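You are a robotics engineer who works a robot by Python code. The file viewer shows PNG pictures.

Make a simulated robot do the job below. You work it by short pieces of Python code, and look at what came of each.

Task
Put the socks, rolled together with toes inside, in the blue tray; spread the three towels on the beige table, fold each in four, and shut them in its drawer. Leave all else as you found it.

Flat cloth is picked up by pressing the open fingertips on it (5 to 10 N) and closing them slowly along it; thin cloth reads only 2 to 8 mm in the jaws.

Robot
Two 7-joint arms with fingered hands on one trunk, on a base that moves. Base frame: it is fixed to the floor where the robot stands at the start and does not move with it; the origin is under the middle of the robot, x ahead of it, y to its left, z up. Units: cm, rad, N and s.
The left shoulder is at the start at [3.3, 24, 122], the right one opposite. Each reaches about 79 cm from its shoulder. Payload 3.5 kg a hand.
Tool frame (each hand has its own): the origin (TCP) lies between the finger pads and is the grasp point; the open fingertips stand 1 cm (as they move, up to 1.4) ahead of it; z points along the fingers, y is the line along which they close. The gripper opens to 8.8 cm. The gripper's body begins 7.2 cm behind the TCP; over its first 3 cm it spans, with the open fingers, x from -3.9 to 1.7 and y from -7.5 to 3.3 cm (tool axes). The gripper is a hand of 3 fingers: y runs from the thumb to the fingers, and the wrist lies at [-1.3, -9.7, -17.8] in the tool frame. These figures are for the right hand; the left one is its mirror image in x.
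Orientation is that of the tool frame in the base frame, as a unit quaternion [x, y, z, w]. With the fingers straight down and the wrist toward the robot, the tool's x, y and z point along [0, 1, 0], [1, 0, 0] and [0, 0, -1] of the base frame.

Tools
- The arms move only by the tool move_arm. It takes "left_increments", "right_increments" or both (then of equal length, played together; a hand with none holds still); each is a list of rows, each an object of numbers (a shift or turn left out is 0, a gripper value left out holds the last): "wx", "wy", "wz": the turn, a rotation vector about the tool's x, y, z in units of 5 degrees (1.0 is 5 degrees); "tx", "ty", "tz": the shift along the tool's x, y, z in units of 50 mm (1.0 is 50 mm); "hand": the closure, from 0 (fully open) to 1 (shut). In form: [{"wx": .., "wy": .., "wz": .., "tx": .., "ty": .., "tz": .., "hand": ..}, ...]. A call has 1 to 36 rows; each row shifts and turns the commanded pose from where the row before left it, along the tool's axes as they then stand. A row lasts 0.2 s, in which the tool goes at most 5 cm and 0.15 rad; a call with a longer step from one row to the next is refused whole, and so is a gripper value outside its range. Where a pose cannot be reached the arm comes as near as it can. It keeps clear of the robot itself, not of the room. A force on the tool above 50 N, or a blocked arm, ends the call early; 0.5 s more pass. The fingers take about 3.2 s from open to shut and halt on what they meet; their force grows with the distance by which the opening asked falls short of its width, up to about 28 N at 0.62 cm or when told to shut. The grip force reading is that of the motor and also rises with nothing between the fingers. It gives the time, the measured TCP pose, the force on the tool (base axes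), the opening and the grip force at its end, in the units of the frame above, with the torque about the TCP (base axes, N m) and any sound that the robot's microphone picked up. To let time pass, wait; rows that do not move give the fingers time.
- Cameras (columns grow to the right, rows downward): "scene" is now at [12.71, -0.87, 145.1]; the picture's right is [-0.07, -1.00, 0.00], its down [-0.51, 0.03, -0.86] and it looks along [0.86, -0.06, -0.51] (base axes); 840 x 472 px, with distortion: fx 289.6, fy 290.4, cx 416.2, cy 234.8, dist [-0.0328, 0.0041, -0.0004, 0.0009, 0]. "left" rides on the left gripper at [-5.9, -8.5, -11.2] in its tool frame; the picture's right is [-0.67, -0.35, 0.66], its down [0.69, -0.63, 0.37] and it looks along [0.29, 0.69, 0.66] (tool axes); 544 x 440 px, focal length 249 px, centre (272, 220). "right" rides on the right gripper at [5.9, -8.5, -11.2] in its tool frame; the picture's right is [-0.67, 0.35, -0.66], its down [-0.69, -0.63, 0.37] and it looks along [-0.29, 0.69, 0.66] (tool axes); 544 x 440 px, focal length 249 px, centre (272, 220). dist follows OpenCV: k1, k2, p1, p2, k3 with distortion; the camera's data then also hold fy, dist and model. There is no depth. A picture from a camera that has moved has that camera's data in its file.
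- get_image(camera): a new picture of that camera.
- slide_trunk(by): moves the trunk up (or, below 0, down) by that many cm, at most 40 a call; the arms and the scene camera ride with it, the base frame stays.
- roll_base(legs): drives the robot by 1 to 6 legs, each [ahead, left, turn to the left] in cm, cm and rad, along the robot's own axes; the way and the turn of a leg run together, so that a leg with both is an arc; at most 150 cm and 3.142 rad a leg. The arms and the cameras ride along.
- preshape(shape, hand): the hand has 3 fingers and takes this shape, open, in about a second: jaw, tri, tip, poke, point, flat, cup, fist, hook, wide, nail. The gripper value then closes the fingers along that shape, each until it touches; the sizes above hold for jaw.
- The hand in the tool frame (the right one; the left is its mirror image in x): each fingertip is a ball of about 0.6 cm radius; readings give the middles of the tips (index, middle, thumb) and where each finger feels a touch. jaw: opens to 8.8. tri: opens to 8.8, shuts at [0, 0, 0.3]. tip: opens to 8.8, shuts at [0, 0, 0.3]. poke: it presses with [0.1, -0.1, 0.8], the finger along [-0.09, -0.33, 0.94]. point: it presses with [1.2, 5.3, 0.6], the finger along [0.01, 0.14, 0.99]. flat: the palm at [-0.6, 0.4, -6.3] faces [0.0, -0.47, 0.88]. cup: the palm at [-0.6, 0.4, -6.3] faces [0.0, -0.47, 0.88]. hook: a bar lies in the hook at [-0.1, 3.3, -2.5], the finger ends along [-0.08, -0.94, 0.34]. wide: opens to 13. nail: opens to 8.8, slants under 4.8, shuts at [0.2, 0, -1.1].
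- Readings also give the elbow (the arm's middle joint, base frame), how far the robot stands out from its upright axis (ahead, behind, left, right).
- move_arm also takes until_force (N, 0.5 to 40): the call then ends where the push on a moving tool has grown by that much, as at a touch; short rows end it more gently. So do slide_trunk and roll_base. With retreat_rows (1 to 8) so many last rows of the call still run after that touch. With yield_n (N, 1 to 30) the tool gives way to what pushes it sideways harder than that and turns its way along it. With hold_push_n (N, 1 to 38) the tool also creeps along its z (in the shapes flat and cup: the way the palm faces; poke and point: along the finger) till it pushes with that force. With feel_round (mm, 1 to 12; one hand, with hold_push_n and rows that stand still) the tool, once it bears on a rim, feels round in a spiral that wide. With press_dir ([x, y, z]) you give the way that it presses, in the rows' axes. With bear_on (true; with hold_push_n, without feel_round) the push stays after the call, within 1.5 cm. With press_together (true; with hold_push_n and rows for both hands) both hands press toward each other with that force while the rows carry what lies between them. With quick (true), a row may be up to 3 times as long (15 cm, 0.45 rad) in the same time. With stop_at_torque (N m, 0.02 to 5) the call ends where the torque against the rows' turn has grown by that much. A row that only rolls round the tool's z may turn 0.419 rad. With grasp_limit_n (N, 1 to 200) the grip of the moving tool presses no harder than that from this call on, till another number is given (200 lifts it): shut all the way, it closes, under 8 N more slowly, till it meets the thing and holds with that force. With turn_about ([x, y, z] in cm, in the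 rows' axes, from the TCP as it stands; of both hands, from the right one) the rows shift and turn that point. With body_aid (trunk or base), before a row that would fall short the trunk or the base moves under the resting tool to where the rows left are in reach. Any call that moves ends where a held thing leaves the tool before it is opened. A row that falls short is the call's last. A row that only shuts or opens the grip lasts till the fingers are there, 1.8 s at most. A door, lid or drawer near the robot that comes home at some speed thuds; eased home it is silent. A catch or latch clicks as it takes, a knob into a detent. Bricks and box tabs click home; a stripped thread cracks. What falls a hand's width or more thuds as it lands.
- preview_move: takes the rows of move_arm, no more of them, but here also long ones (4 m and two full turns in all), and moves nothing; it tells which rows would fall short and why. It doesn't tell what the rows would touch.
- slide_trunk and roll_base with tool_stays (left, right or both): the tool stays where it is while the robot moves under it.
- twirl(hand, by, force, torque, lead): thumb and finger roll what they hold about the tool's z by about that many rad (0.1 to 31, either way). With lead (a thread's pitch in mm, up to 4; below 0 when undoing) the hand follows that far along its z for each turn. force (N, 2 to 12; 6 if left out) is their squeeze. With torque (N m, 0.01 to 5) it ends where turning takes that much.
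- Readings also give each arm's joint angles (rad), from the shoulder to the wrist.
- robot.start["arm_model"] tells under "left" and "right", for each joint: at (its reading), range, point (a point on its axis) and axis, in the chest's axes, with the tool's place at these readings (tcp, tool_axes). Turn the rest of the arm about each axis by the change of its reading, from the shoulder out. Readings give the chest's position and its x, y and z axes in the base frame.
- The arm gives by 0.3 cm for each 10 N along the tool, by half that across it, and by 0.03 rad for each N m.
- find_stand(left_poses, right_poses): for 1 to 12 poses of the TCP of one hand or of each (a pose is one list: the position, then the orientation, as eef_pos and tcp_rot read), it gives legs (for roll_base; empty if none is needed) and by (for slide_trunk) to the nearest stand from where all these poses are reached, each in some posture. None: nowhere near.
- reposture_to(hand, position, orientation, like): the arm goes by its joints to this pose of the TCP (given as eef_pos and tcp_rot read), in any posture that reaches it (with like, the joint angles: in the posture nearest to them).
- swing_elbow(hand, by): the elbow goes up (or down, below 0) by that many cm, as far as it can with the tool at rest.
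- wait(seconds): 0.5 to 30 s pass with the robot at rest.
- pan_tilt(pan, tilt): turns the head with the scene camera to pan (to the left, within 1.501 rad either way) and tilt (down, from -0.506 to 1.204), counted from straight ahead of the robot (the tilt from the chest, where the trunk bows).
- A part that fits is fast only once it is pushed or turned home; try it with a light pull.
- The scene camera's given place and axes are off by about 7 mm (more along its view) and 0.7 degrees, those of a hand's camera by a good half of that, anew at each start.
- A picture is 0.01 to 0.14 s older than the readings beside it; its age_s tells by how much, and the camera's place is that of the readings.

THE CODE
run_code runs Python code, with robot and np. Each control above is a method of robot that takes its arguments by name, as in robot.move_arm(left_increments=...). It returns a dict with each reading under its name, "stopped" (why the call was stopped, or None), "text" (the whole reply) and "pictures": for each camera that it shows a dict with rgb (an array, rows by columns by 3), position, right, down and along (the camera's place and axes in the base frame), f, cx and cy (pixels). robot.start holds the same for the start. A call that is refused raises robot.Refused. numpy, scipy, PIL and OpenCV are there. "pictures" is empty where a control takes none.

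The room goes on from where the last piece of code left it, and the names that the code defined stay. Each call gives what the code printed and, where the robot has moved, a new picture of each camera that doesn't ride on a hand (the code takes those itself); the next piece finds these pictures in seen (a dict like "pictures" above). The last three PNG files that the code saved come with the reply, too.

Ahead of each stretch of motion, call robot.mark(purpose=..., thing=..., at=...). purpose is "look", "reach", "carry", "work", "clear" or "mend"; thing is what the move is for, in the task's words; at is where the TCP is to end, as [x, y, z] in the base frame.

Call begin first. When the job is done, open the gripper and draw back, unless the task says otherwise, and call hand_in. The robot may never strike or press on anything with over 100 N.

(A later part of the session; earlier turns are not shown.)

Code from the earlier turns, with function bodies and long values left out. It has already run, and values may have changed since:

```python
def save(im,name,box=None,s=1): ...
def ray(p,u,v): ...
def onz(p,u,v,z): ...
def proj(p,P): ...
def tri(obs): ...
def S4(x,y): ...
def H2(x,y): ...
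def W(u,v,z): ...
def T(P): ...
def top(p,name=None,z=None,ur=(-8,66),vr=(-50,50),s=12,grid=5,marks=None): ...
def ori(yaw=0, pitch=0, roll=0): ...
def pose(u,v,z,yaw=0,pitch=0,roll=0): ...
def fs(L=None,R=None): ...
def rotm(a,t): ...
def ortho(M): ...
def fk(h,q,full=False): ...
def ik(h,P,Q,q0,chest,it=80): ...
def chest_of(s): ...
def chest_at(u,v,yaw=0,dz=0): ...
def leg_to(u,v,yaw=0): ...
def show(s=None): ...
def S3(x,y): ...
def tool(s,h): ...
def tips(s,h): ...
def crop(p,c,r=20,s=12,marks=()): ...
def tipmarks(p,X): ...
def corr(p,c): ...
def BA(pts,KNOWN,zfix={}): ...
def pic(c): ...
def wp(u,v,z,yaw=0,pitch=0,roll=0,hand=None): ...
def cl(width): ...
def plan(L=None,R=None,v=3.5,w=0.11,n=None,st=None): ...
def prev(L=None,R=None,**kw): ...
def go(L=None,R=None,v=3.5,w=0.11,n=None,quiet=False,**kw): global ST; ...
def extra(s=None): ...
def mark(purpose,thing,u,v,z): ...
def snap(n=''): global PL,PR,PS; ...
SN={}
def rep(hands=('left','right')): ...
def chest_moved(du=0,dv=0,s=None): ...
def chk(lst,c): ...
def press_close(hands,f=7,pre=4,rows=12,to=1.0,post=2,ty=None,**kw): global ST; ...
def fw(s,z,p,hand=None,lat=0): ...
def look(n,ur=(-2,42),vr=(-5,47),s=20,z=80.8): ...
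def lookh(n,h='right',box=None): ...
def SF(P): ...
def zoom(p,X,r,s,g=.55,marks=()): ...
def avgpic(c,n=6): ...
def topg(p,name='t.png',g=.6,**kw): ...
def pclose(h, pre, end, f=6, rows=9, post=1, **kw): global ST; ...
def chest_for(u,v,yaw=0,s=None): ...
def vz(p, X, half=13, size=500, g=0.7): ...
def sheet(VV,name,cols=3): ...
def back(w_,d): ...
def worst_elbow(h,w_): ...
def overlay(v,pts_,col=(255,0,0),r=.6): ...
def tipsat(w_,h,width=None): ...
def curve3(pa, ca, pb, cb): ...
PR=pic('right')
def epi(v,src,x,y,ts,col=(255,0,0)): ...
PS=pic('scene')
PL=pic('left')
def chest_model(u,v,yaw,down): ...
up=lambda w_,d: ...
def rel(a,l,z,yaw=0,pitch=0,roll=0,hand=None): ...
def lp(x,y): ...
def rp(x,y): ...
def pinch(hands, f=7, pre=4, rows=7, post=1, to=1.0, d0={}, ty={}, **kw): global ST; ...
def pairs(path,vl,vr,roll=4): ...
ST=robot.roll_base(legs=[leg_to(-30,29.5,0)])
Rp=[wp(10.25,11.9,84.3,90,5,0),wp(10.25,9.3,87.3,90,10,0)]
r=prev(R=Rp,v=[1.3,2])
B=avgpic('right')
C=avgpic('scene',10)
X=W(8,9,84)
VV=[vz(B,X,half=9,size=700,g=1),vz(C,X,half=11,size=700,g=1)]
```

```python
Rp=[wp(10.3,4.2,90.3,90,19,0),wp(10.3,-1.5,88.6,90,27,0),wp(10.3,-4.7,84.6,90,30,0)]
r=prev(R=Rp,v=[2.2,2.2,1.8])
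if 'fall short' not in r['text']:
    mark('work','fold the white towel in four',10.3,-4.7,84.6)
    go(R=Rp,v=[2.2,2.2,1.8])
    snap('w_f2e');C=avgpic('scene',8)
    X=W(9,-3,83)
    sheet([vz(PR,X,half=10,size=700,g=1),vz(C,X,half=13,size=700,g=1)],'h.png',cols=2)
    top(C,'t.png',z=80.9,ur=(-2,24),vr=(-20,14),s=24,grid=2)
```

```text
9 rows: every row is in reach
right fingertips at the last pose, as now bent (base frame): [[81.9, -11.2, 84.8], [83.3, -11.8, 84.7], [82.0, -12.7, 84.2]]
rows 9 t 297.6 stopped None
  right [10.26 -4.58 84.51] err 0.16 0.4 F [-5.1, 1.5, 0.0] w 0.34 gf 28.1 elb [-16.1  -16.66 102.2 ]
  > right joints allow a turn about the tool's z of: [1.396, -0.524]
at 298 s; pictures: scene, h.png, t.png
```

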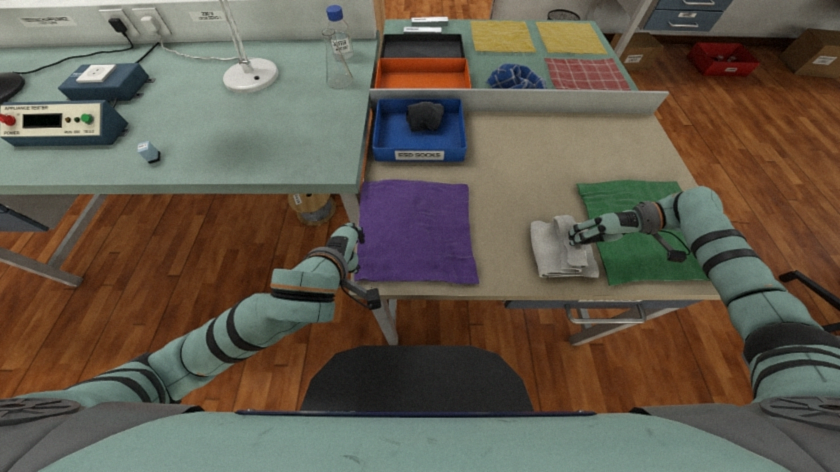

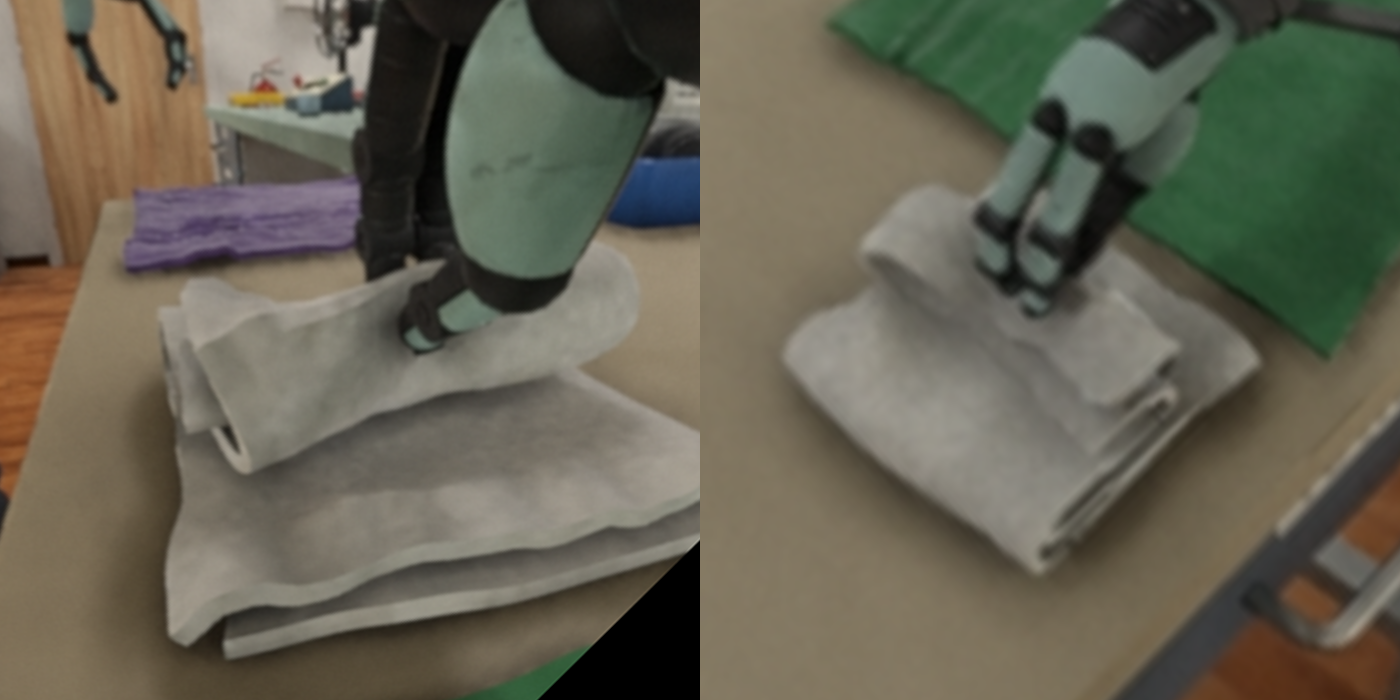

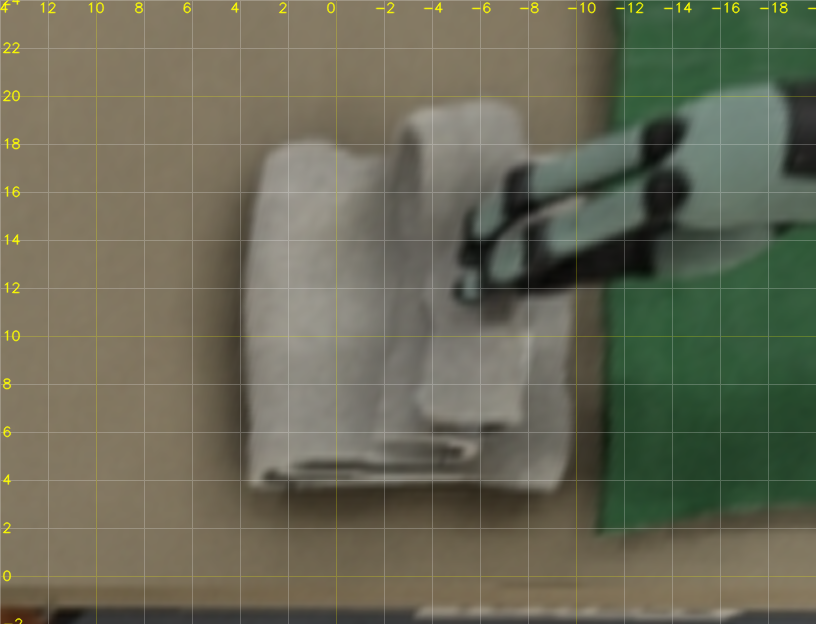

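```python
Rp=[wp(10.2,-5.5,84.0,90,30,0),wp(10.2,-5.9,84.4,90,30,0,hand=cl(2.8)),wp(10.2,-8.3,87.6,90,23,0,hand=cl(3.8)),wp(10.8,-7.5,91.5,80,12,0)]
vv=[1.2,1,1.8,2.5]
r=prev(R=Rp,v=vv)
if 'fall short' not in r['text']:
    mark('clear','white towel',10.8,-7.5,91.5)
    go(R=Rp,v=vv)
    snap('w_f2f');C=avgpic('scene',8)
    X=W(9,-3,82)
    sheet([vz(PR,X,half=11,size=700,g=1),vz(C,X,half=13,size=700,g=1)],'h.png',cols=2)
    top(C,'t.png',z=81.5,ur=(-2,24),vr=(-20,14),s=24,grid=2)
```

```text
11 rows: every row is in reach
right fingertips at the last pose, as now bent (base frame): [[82.0, -14.1, 91.3], [83.1, -14.9, 91.4], [81.7, -15.6, 91.3]]
rows 11 t 300.5 stopped None
  right [10.75 -7.52 91.5 ] err 0.06 0.2 F [-1.7, -1.0, -0.8] w 3.69 gf 0.1 elb [-19.24 -20.72 107.2 ]
  > right joints allow a turn about the tool's z of: [2.793, -3.316]
at 300 s; pictures: scene, h.png, t.png
```

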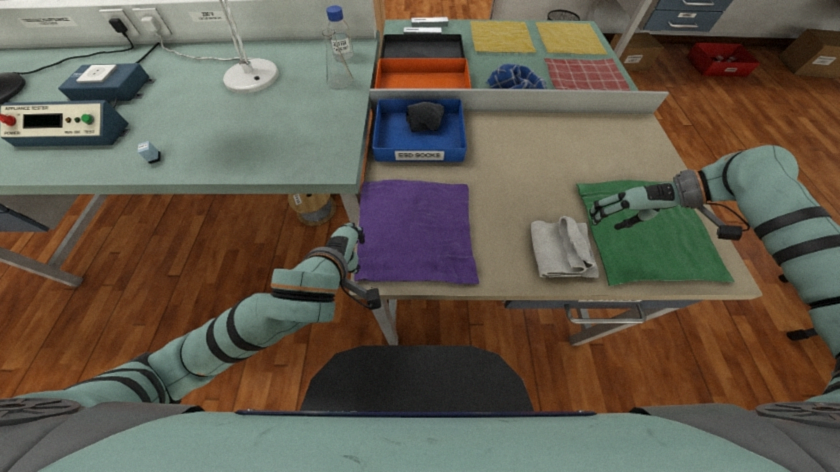

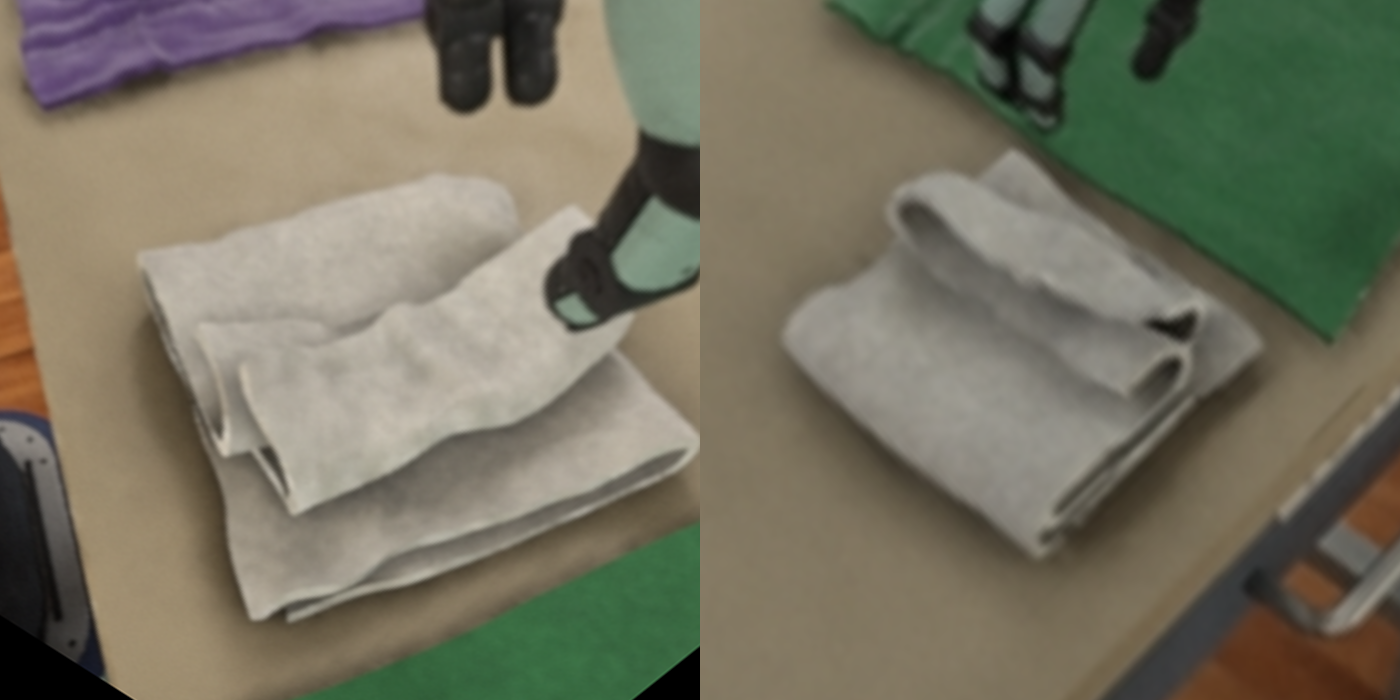

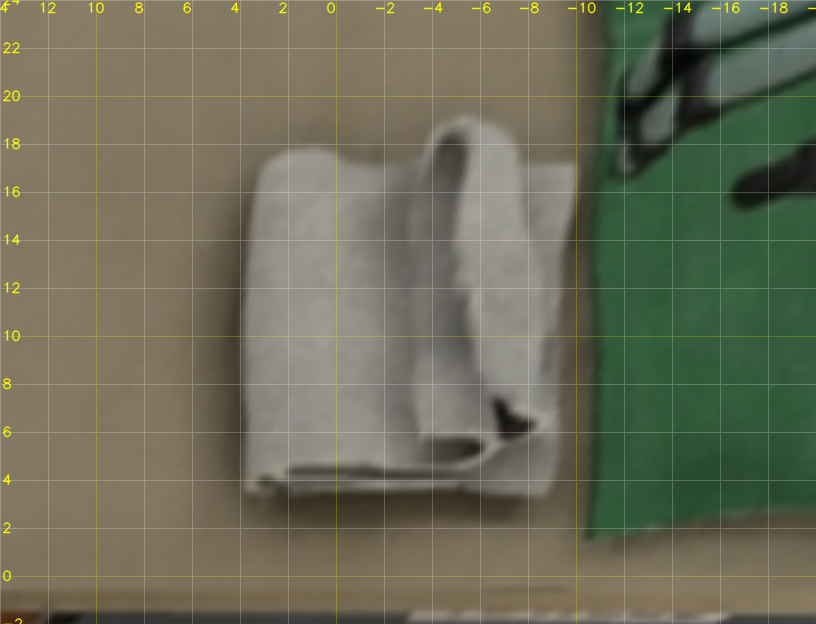

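```python
V1=vz(PR,X,half=11,size=700,g=1);V2=vz(C,X,half=13,size=700,g=1)
for n_,a,b in [('inner lip corner',(197,325),(428,397)),('outer lip corner',(241,365),(447,322)),('inner crease',(222,452),(486,365)),('outer crease',(297,512),(499,325)),('fold near',(140,255),(343,553)),('lip far',(578,205),(195,195)),('bottom NR',(252,618),(565,345)),('bottom FR',(698,448),(312,150)),('outer lip mid',(410,305),(320,262))]:
    P,e=tri([(V1,*a),(V2,*b)]);print(n_,T(P),e)
print(ST['right_fingertips'])
```

```text
inner lip corner [ 4.59 -2.05 84.11] [array([-2.4,  1.9]), array([-2.1, -1.3])]
outer lip corner [ 5.45 -4.51 85.  ] [array([ 7.1, -5.6]), array([5.5, 3.6])]
inner crease [ 4.29 -5.38 82.69] [array([ 4.5, -3.7]), array([3.7, 2. ])]
outer crease [ 5.5  -7.57 81.99] [array([ 1.3, -1.2]), array([1.1, 0.6])]
fold near [ 3.71  3.75 81.96] [array([-7.2,  5.3]), array([-7.4, -4.9])]
lip far [16.67 -2.9  85.11] [array([-2.4,  1.7]), array([-1.2, -2. ])]
bottom NR [ 3.53 -9.3  80.75] [array([ 2.3, -2.2]), array([1.9, 0.8])]
bottom FR [ 17.19 -10.03  81.3 ] [array([ 1.2, -0.7]), array([0.5, 0.8])]
outer lip mid [10.85 -3.86 84.43] [array([10. , -7.7]), array([7. , 7.1])]
[[0.54, 2.54, 0.26], [-0.88, 2.54, 0.25], [-0.01, -2.65, 0.26]]
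at 300 s; pictures: none, as the robot has not moved
```

```python
def fw(u,vf,zf,pitch,hand=None,yaw=90,yf=4.95):
    # waypoint by the fingers' ball centre
    Q=ori(yaw,pitch,0);return (W(u,vf,zf)-Q@np.array([-.2,yf,.25]),Q,hand)
Rp=[fw(12,0.4,87,-2,hand=0.08),fw(12,0.2,83.7,-4,hand=0),fw(12,-2.4,83.2,-4),fw(12,-5.2,83.5,-4),fw(12,-8,83.6,-3),fw(12,-10.2,84.2,-2),fw(12.5,-11,88,0,hand=.15)]
vv=[2.5,1.6,1.2,1.2,1.3,1.5,2]
r=prev(R=Rp,v=vv)
print([T(w_[0]) for w_ in Rp])
if 'fall short' not in r['text']:
    mark('mend','white towel',*T(Rp[-1][0]))
    go(R=Rp,v=vv)
    snap('w_f2g');C=avgpic('scene',8)
    X=W(9,-3,82)
    sheet([vz(PR,X,half=11,size=700,g=1),vz(C,X,half=13,size=700,g=1)],'h.png',cols=2)
    top(C,'t.png',z=81.5,ur=(-2,24),vr=(-20,14),s=24,grid=2)
```

```text
21 rows: every row is in reach
right fingertips at the last pose, as now bent (base frame): [[81.3, -21.3, 88.0], [82.7, -21.7, 88.0], [80.5, -26.4, 88.0]]
[array([11.8 , -4.54, 87.42]), array([11.8 , -4.72, 84.29]), array([11.8 , -7.32, 83.79]), array([ 11.8 , -10.12,  84.09]), array([ 11.8 , -12.93,  84.11]), array([ 11.8 , -15.14,  84.62]), array([ 12.3 , -15.95,  88.25])]
rows 21 t 305.2 stopped None
  right [ 12.32 -15.94  88.26] err 0.03 0.4 F [-0.3, 2.5, -2.0] w 7.64 gf 2.0 elb [-14.67 -20.   108.9 ]
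  > right joints allow a turn about the tool's z of: [3.142, -2.967]
at 305 s; pictures: scene, h.png, t.png
```

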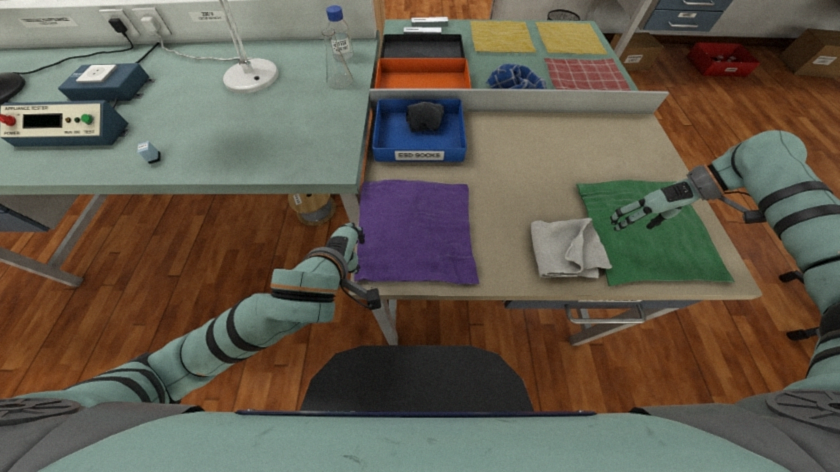

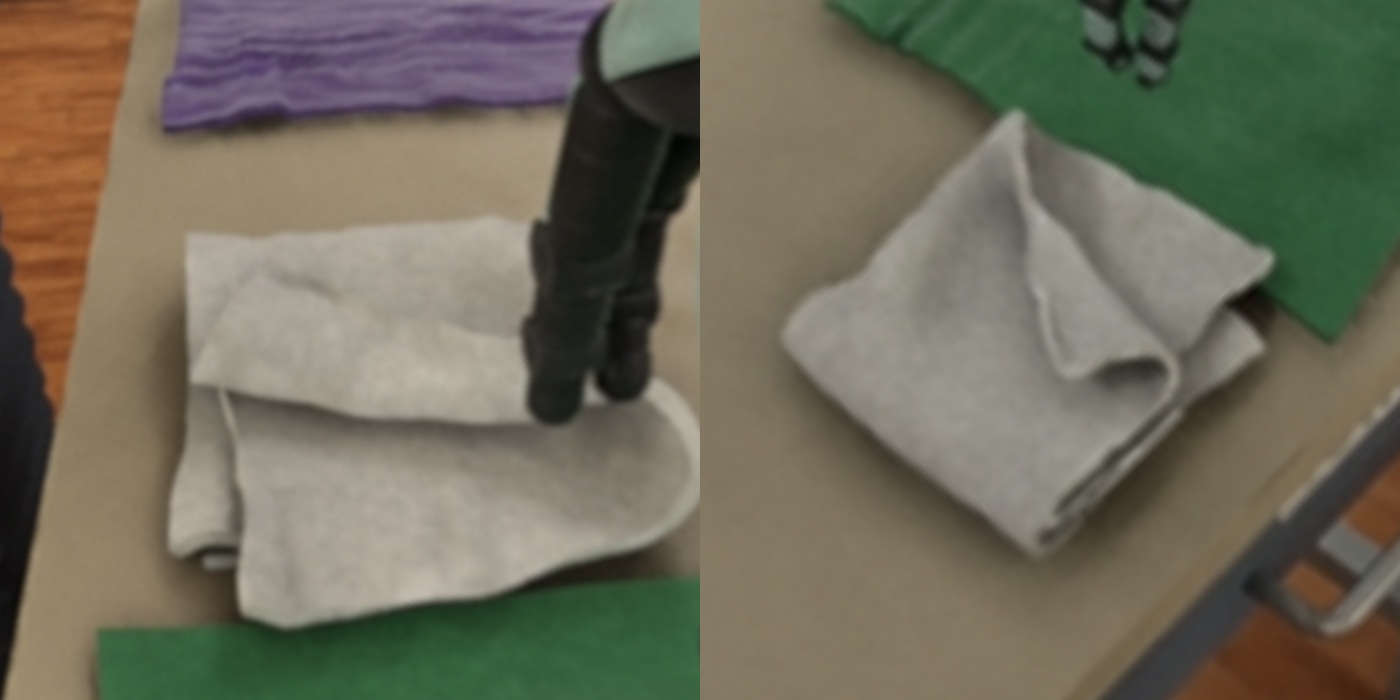

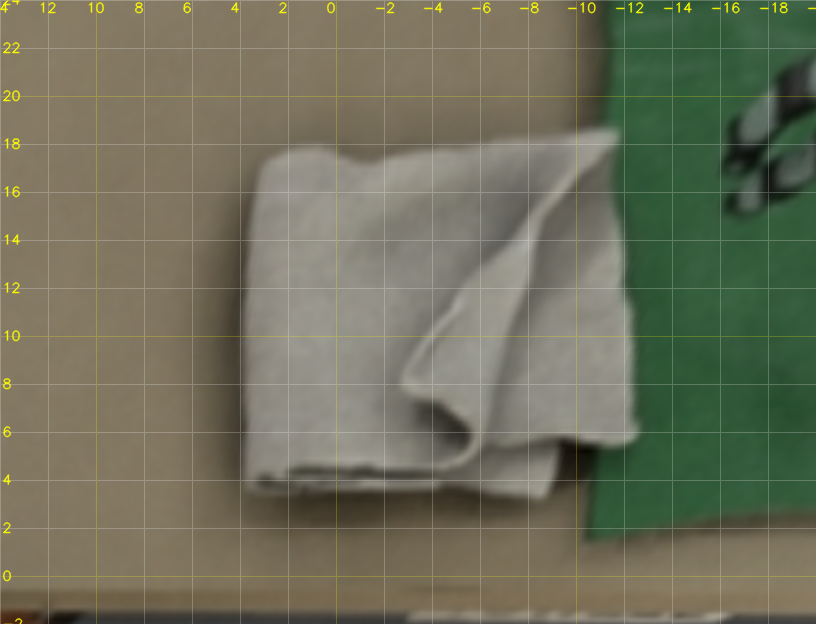

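```python
V1=vz(PR,X,half=11,size=700,g=1);V2=vz(C,X,half=13,size=700,g=1)
for n_,a,b in [('corner',(262,275),(365,375)),('crease',(194,380),(476,375)),('fold near',(187,235),(340,555)),('3rd corner',(243,612),(572,255)),('bottom NR',(172,550),(565,348))]:
    P,e=tri([(V1,*a),(V2,*b)]);print(n_,T(P),e)
```

```text
corner [ 6.63 -1.37 84.02] [array([ 5.4, -2.7]), array([4.4, 2.9])]
crease [ 4.33 -4.73 82.77] [array([ 2.4, -1.1]), array([1.8, 0.9])]
fold near [ 3.61  4.   82.22] [array([-6.9,  3.1]), array([-7. , -4.2])]
3rd corner [  5.47 -12.15  81.96] [array([ 4.5, -2.4]), array([2.7, 1.2])]
bottom NR [ 3.52 -9.18 80.73] [array([ 0.4, -0.2]), array([0.3, 0.1])]
at 305 s; pictures: none, as the robot has not moved
```

```python
yf=4.4
Rp=[fw(9.5,-2.5,88,-2,yaw=85,yf=yf),fw(7.9,1.3,86,-5,yaw=80,yf=yf),fw(7.7,0.9,83.7,-6,yaw=80,yf=yf),fw(7.2,-1.8,83.1,-6,yaw=80,yf=yf),fw(6.6,-4.8,83.4,-6,yaw=80,yf=yf),fw(6.2,-7.5,83.5,-5,yaw=80,yf=yf),fw(6.0,-9.5,84.2,-3,yaw=80,yf=yf),fw(7.5,-9.8,88,0,yaw=78,yf=yf)]
vv=[3.2,2.5,1.6,1.2,1.3,1.4,1.5,2]
r=prev(R=Rp,v=vv)
if 'fall short' not in r['text']:
    mark('mend','white towel',*T(Rp[-1][0]))
    go(R=Rp,v=vv)
    snap('w_f2h');C=avgpic('scene',8)
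    X=W(9,-3,82)
    sheet([vz(PR,X,half=11,size=700,g=1),vz(C,X,half=13,size=700,g=1)],'h.png',cols=2)
    top(C,'t.png',z=81.8,ur=(-2,24),vr=(-20,14),s=24,grid=2)
```

```text
17 rows: every row is in reach
right fingertips at the last pose, as now bent (base frame): [[77.2, -16.9, 87.8], [78.5, -17.3, 88.0], [74.3, -23.6, 87.8]]
rows 17 t 309.1 stopped None
  right [  6.41 -14.02  88.24] err 0.04 0.2 F [-1.4, -0.2, -0.3] w 7.37 gf 0.0 elb [-23.02 -22.47 109.8 ]
  > right joints allow a turn about the tool's z of: [2.793, -3.316]
at 309 s; pictures: scene, h.png, t.png
```

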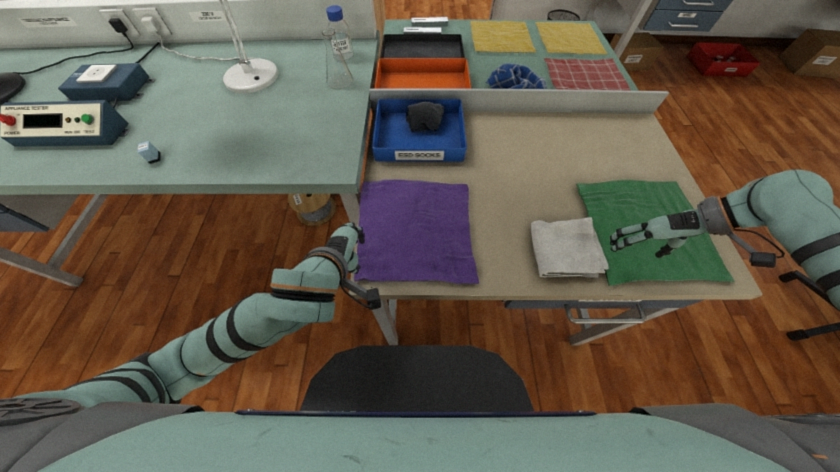

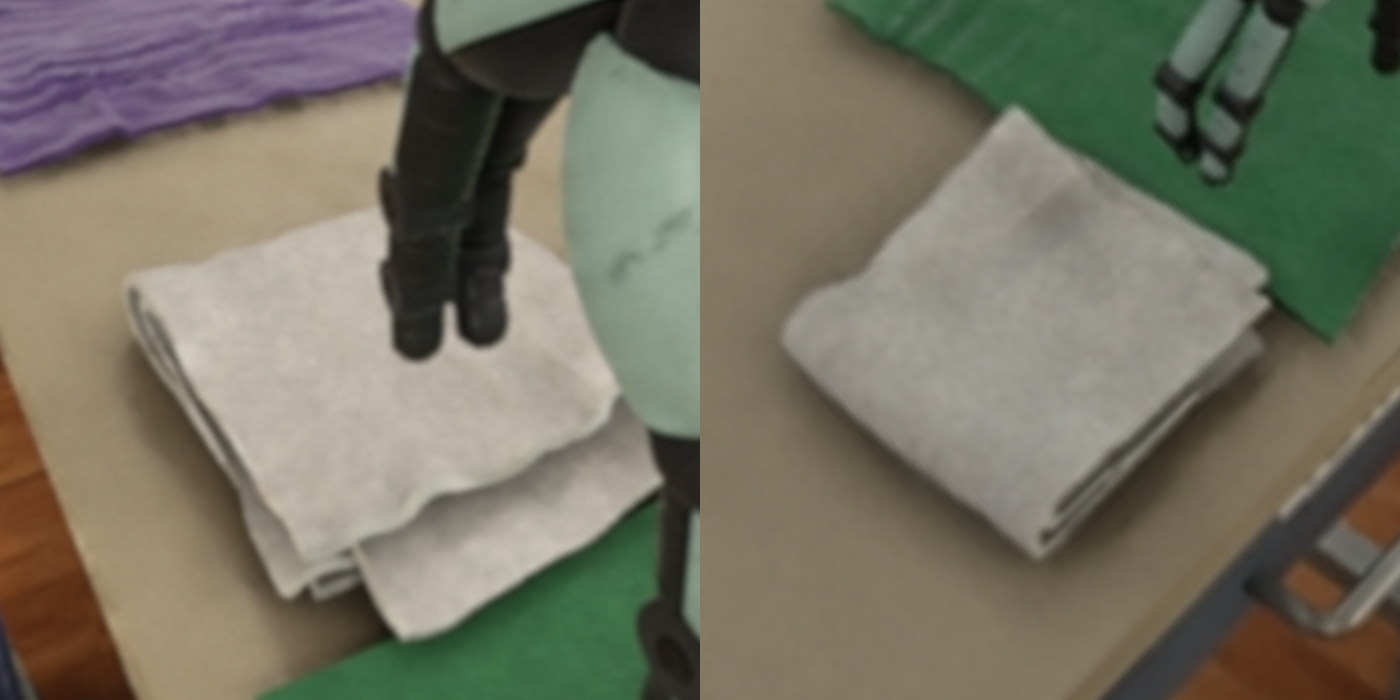

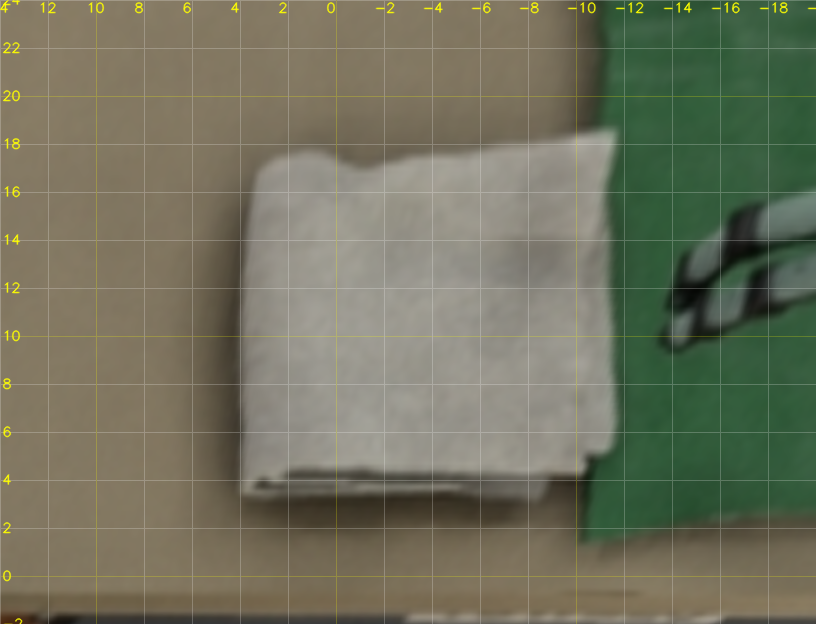

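```python
A=avgpic('left',4)
a=top(C,z=80.5,ur=(-1,35),vr=(12,50),s=18,grid=2);b=top(A,z=80.5,ur=(-1,35),vr=(12,50),s=18,grid=2)
save(np.hstack([a,b]),'h.png')
X=W(29,42,82)
sheet([vz(A,X,half=7,size=500,g=.9),vz(C,X,half=7,size=500,g=.9),vz(SN['w_f2a'][2],X,half=7,size=500,g=.9)],'l.png')
```

```text
at 309 s; pictures: h.png, l.png
```

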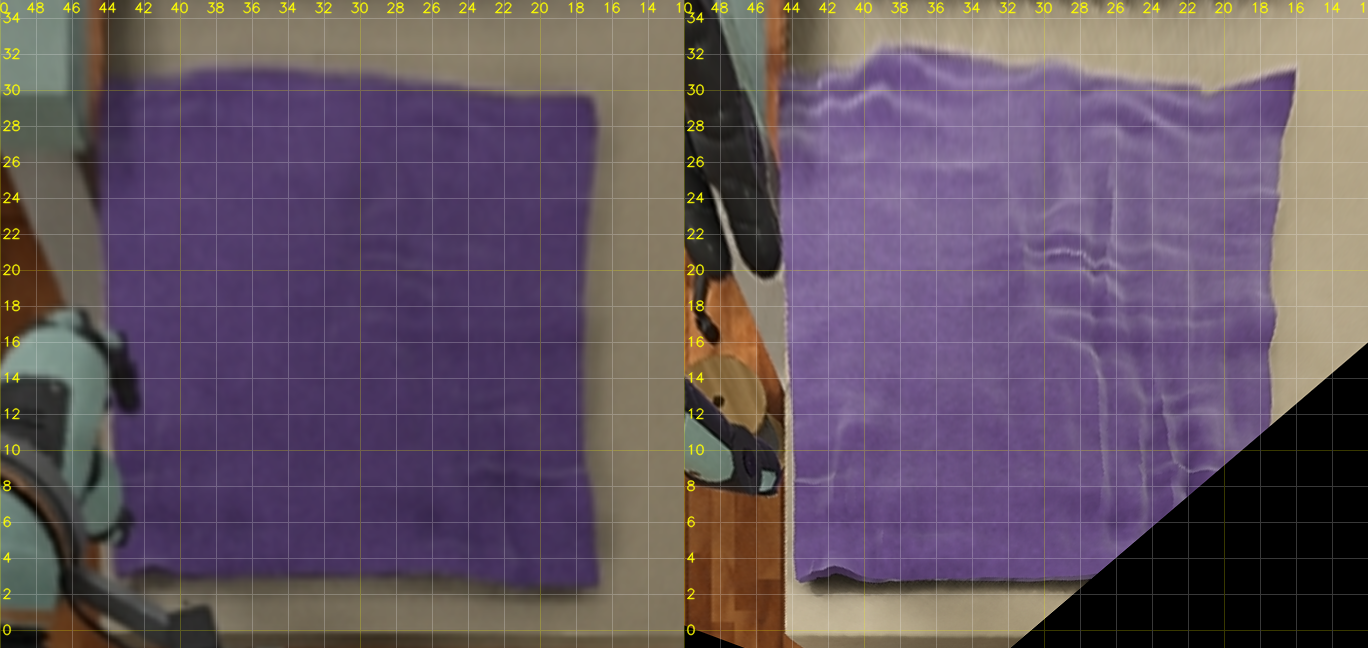

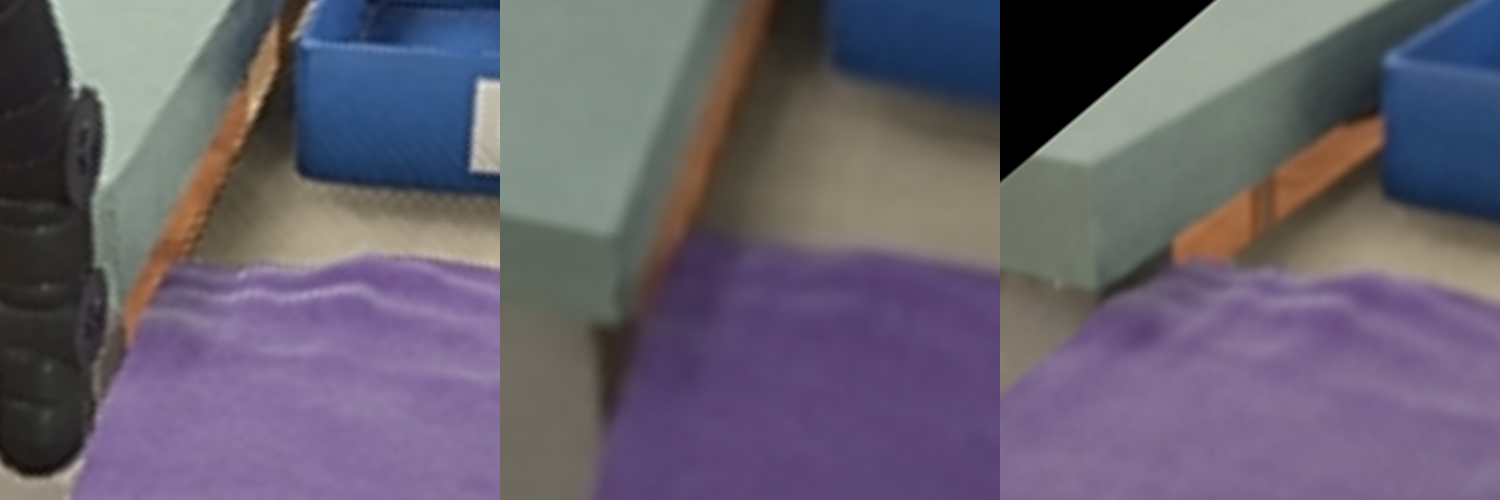

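```python
Lp=[wp(10,41.3,90,0,9,-2,hand=cl(3.6)),wp(21,41.5,88.5,0,5,0,hand=cl(2.7)),wp(27.4,41.7,84.2,0,2.5,0),wp(27.7,41.75,81.8,0,2.5,0)]
Rp=[wp(13,-1,90,48,2,0,hand=cl(5.4)),wp(22.5,14.5,88.5,12,2.5,0,hand=cl(3.2)),wp(26.3,19.3,84.4,0,2.5,0,hand=cl(2.7)),wp(26.5,19.5,81.9,0,2.5,0)]
vv=[3.5,3.5,2.5,1.3]
r=prev(Lp,Rp,v=vv,w=.13)
if 'fall short' not in r['text']:
    mark('reach','purple towel',27.1,30.6,81.8)
    go(Lp,Rp,v=vv,w=.13)
    snap('p_far')
    tl=[T(x) for x in tips(ST,'left')];tr_=[T(x) for x in tips(ST,'right')];print(tl,tr_)
    save(np.hstack([PL['rgb'],PR['rgb']]),'l.png',s=1.4)
    a=top(PL,z=80.5,ur=(20,36),vr=(31,48),s=36,grid=2,marks=tl);b=top(PR,z=80.5,ur=(20,36),vr=(13,30),s=36,grid=2,marks=tr_)
    save(np.hstack([a,b]),'h.png')
```

```text
15 rows: every row is in reach
left fingertips at the last pose, as now bent (base frame): [[113.4, 26.7, 81.6], [113.8, 28.1, 81.6], [108.5, 28.6, 81.5]]
right fingertips at the last pose, as now bent (base frame): [[108.4, 5.9, 81.8], [108.0, 4.6, 81.8], [99.9, 7.7, 81.5]]
rows 15 t 313.0 stopped None
  left [27.72 41.82 81.77] err 0.08 0.1 F [-0.5, -1.4, 1.2] w 2.74 gf 0.1 elb [-4.58 62.09 99.7 ]
  right [26.54 19.42 81.93] err 0.09 0.4 F [-1.1, 1.3, 1.7] w 2.62 gf 0.0 elb [-5.68 -0.78 98.  ]
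  > left joints allow a turn about the tool's z of: [1.745, -1.571]
  > right joints allow a turn about the tool's z of: [1.571, -1.92]
[array([29.74, 41.38, 81.54]), array([29.64, 42.74, 81.47]), array([25.7 , 41.78, 81.4 ])] [array([28.41, 19.89, 81.68]), array([28.52, 18.62, 81.77]), array([24.58, 19.37, 81.58])]
at 313 s; pictures: scene, l.png, h.png
```

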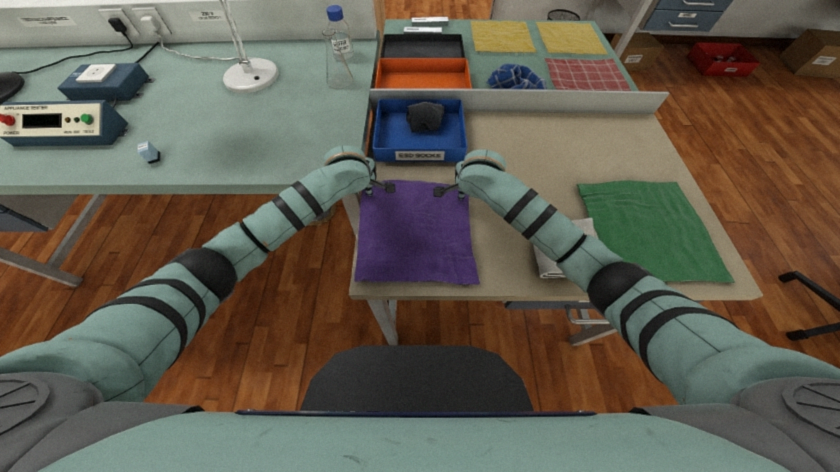

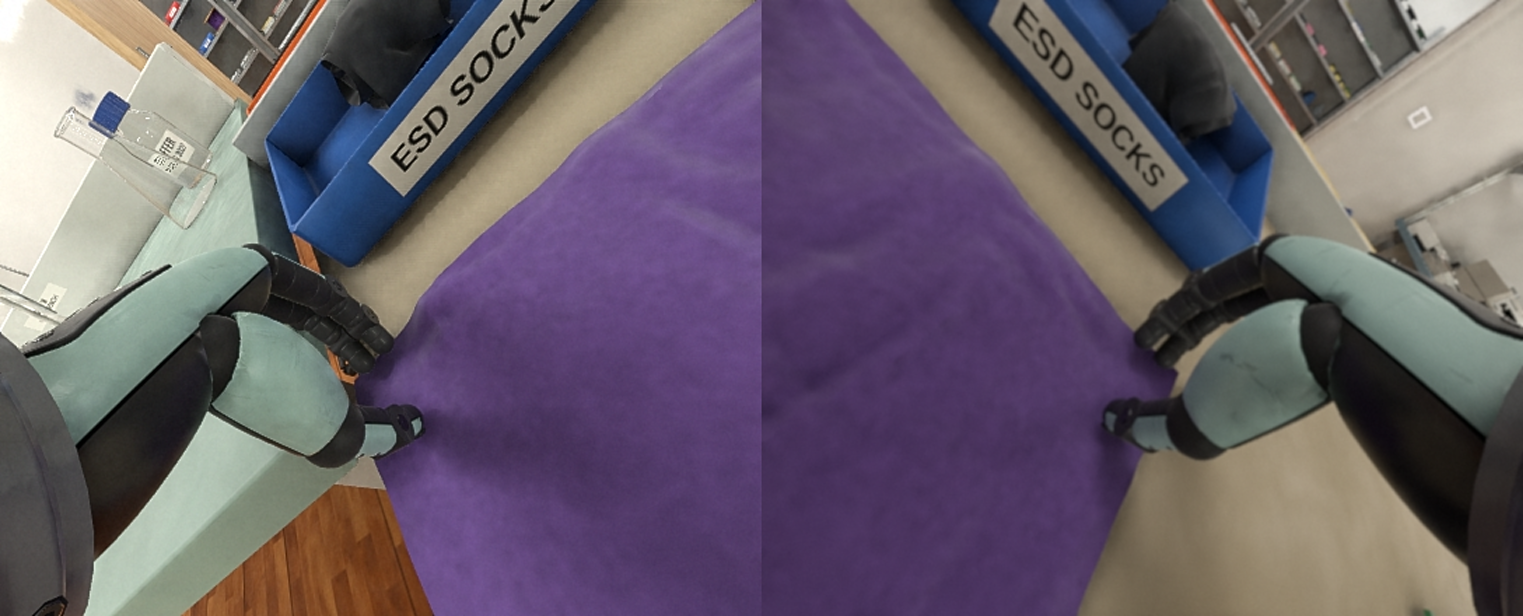

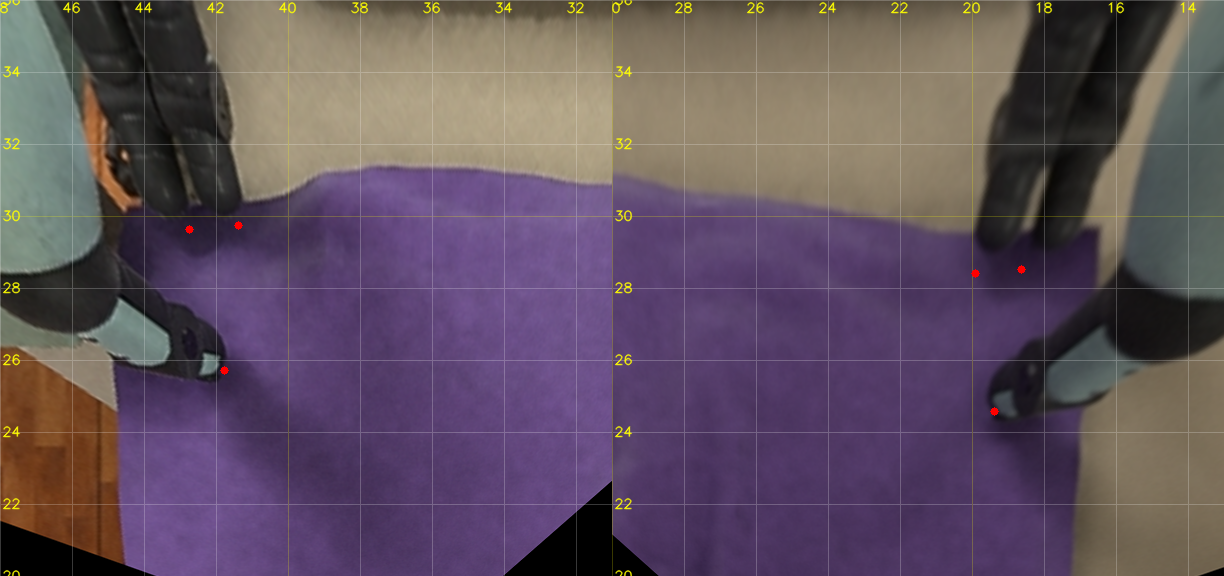

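```python
mark('reach','purple towel',27.1,30.6,81.0)
pinch(['left','right'],d0={'left':(0,-.15),'right':(0,.1)})
snap('p_pinch')
save(np.hstack([PL['rgb'][150:400,150:450],PR['rgb'][150:400,94:394]]),'l.png',s=2.5)
top(PS,'t.png',z=80.5,ur=(-2,34),vr=(10,50),s=20,grid=2)
```

```text
t 318.1 stopped None
  left [27.57 41.75 81.1 ] F [0.7, -1.0, 8.5] w 0.57 gf 28.2 tips [[-0.47, 0.75, 0.35], [0.86, 0.92, 0.15], [-0.06, -0.38, 0.08]]
  right [26.67 19.5  81.12] F [-0.4, 2.5, 7.6] w 0.38 gf 27.9 tips [[0.6, 0.6, 0.19], [-0.9, 0.72, 0.23], [-0.26, -0.21, -0.02]]
  > left joints allow a turn about the tool's z of: [1.745, -1.571]
  > right joints allow a turn about the tool's z of: [1.571, -1.92]
at 318 s; pictures: scene, l.png, t.png
```

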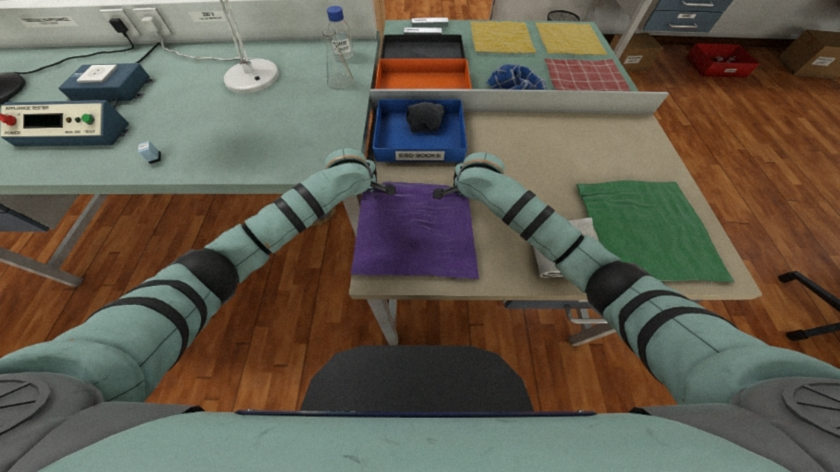

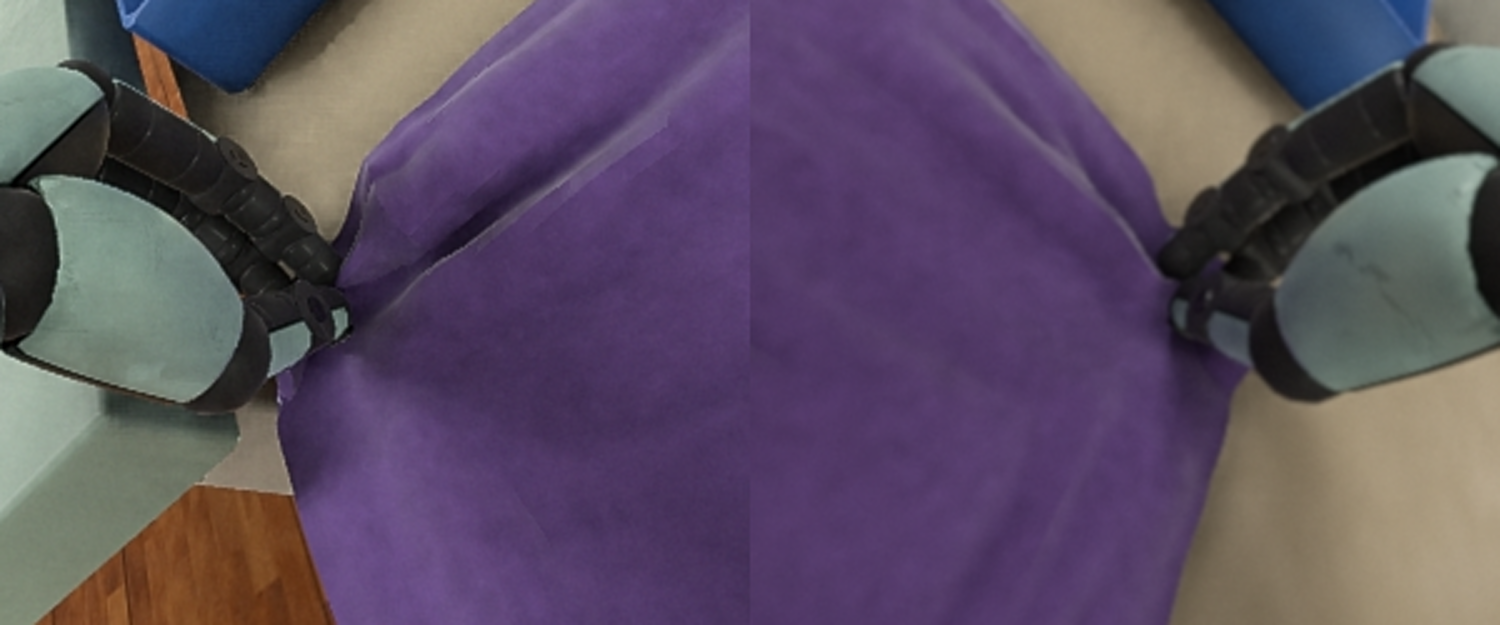

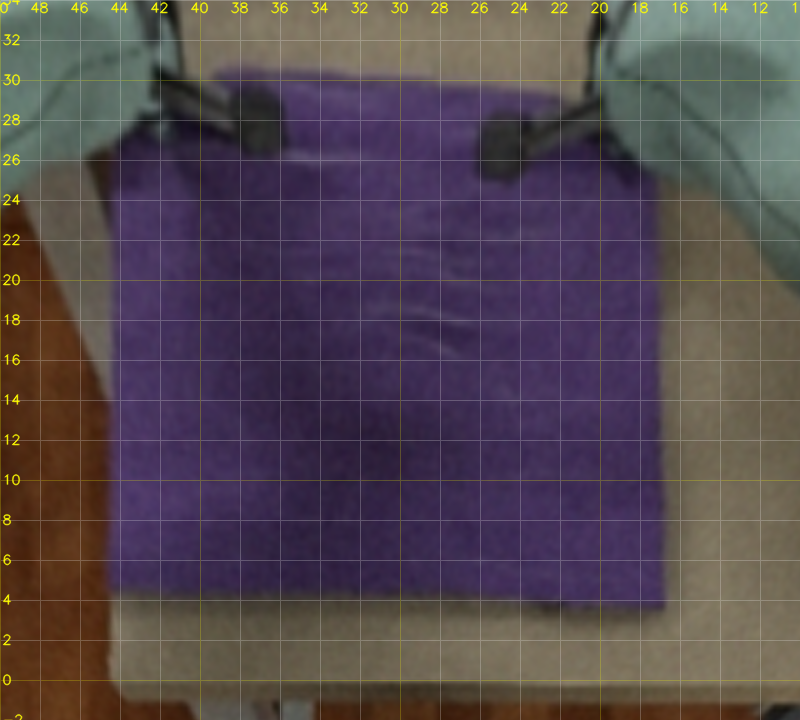

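```python
path=[(26.4,84.3,5),(22.2,88.8,13),(16.6,90.6,20),(11.5,88.2,25),(8.8,85,27),(7.8,83.3,28)]
Lp=[wp(u+.4,41.75+.04*i,z,0,p,-min(i,4)) for i,(u,z,p) in enumerate(path)]
Rp=[wp(u-.4,19.5-.03*i,z,0,p,min(i,4)) for i,(u,z,p) in enumerate(path)]
vv=[1.5,2.2,2.2,2.2,1.8,1.3]
r=prev(Lp,Rp,v=vv)
if 'fall short' not in r['text']:
    mark('work','fold the purple towel in half',7.8,30.6,83.3)
    go(Lp,Rp,v=vv)
    look('p_f1a',ur=(-4,30),vr=(9,51),s=24,z=80.6)
```

```text
15 rows: every row is in reach
left fingertips at the last pose, as now bent (base frame): [[93.0, 32.5, 83.1], [93.4, 33.8, 83.1], [92.0, 33.2, 82.6]]
right fingertips at the last pose, as now bent (base frame): [[86.4, 11.8, 83.3], [86.1, 10.3, 83.2], [85.4, 11.2, 83.0]]
rows 15 t 321.6 stopped None
  left [ 8.19 42.06 82.85] err 0.46 0.5 F [1.1, -1.9, 0.6] w 0.3 gf 27.5 elb [-21.5   70.25  94.8 ]
  right [ 7.44 19.26 83.14] err 0.19 0.6 F [-1.2, 2.2, 2.5] w 0.08 gf 28.2 elb [-22.83  -8.64  93.5 ]
  > left joints allow a turn about the tool's z of: [4.014, -1.047]
  > right joints allow a turn about the tool's z of: [0.873, -2.618]
at 322 s; pictures: scene, l.png, t.png
```

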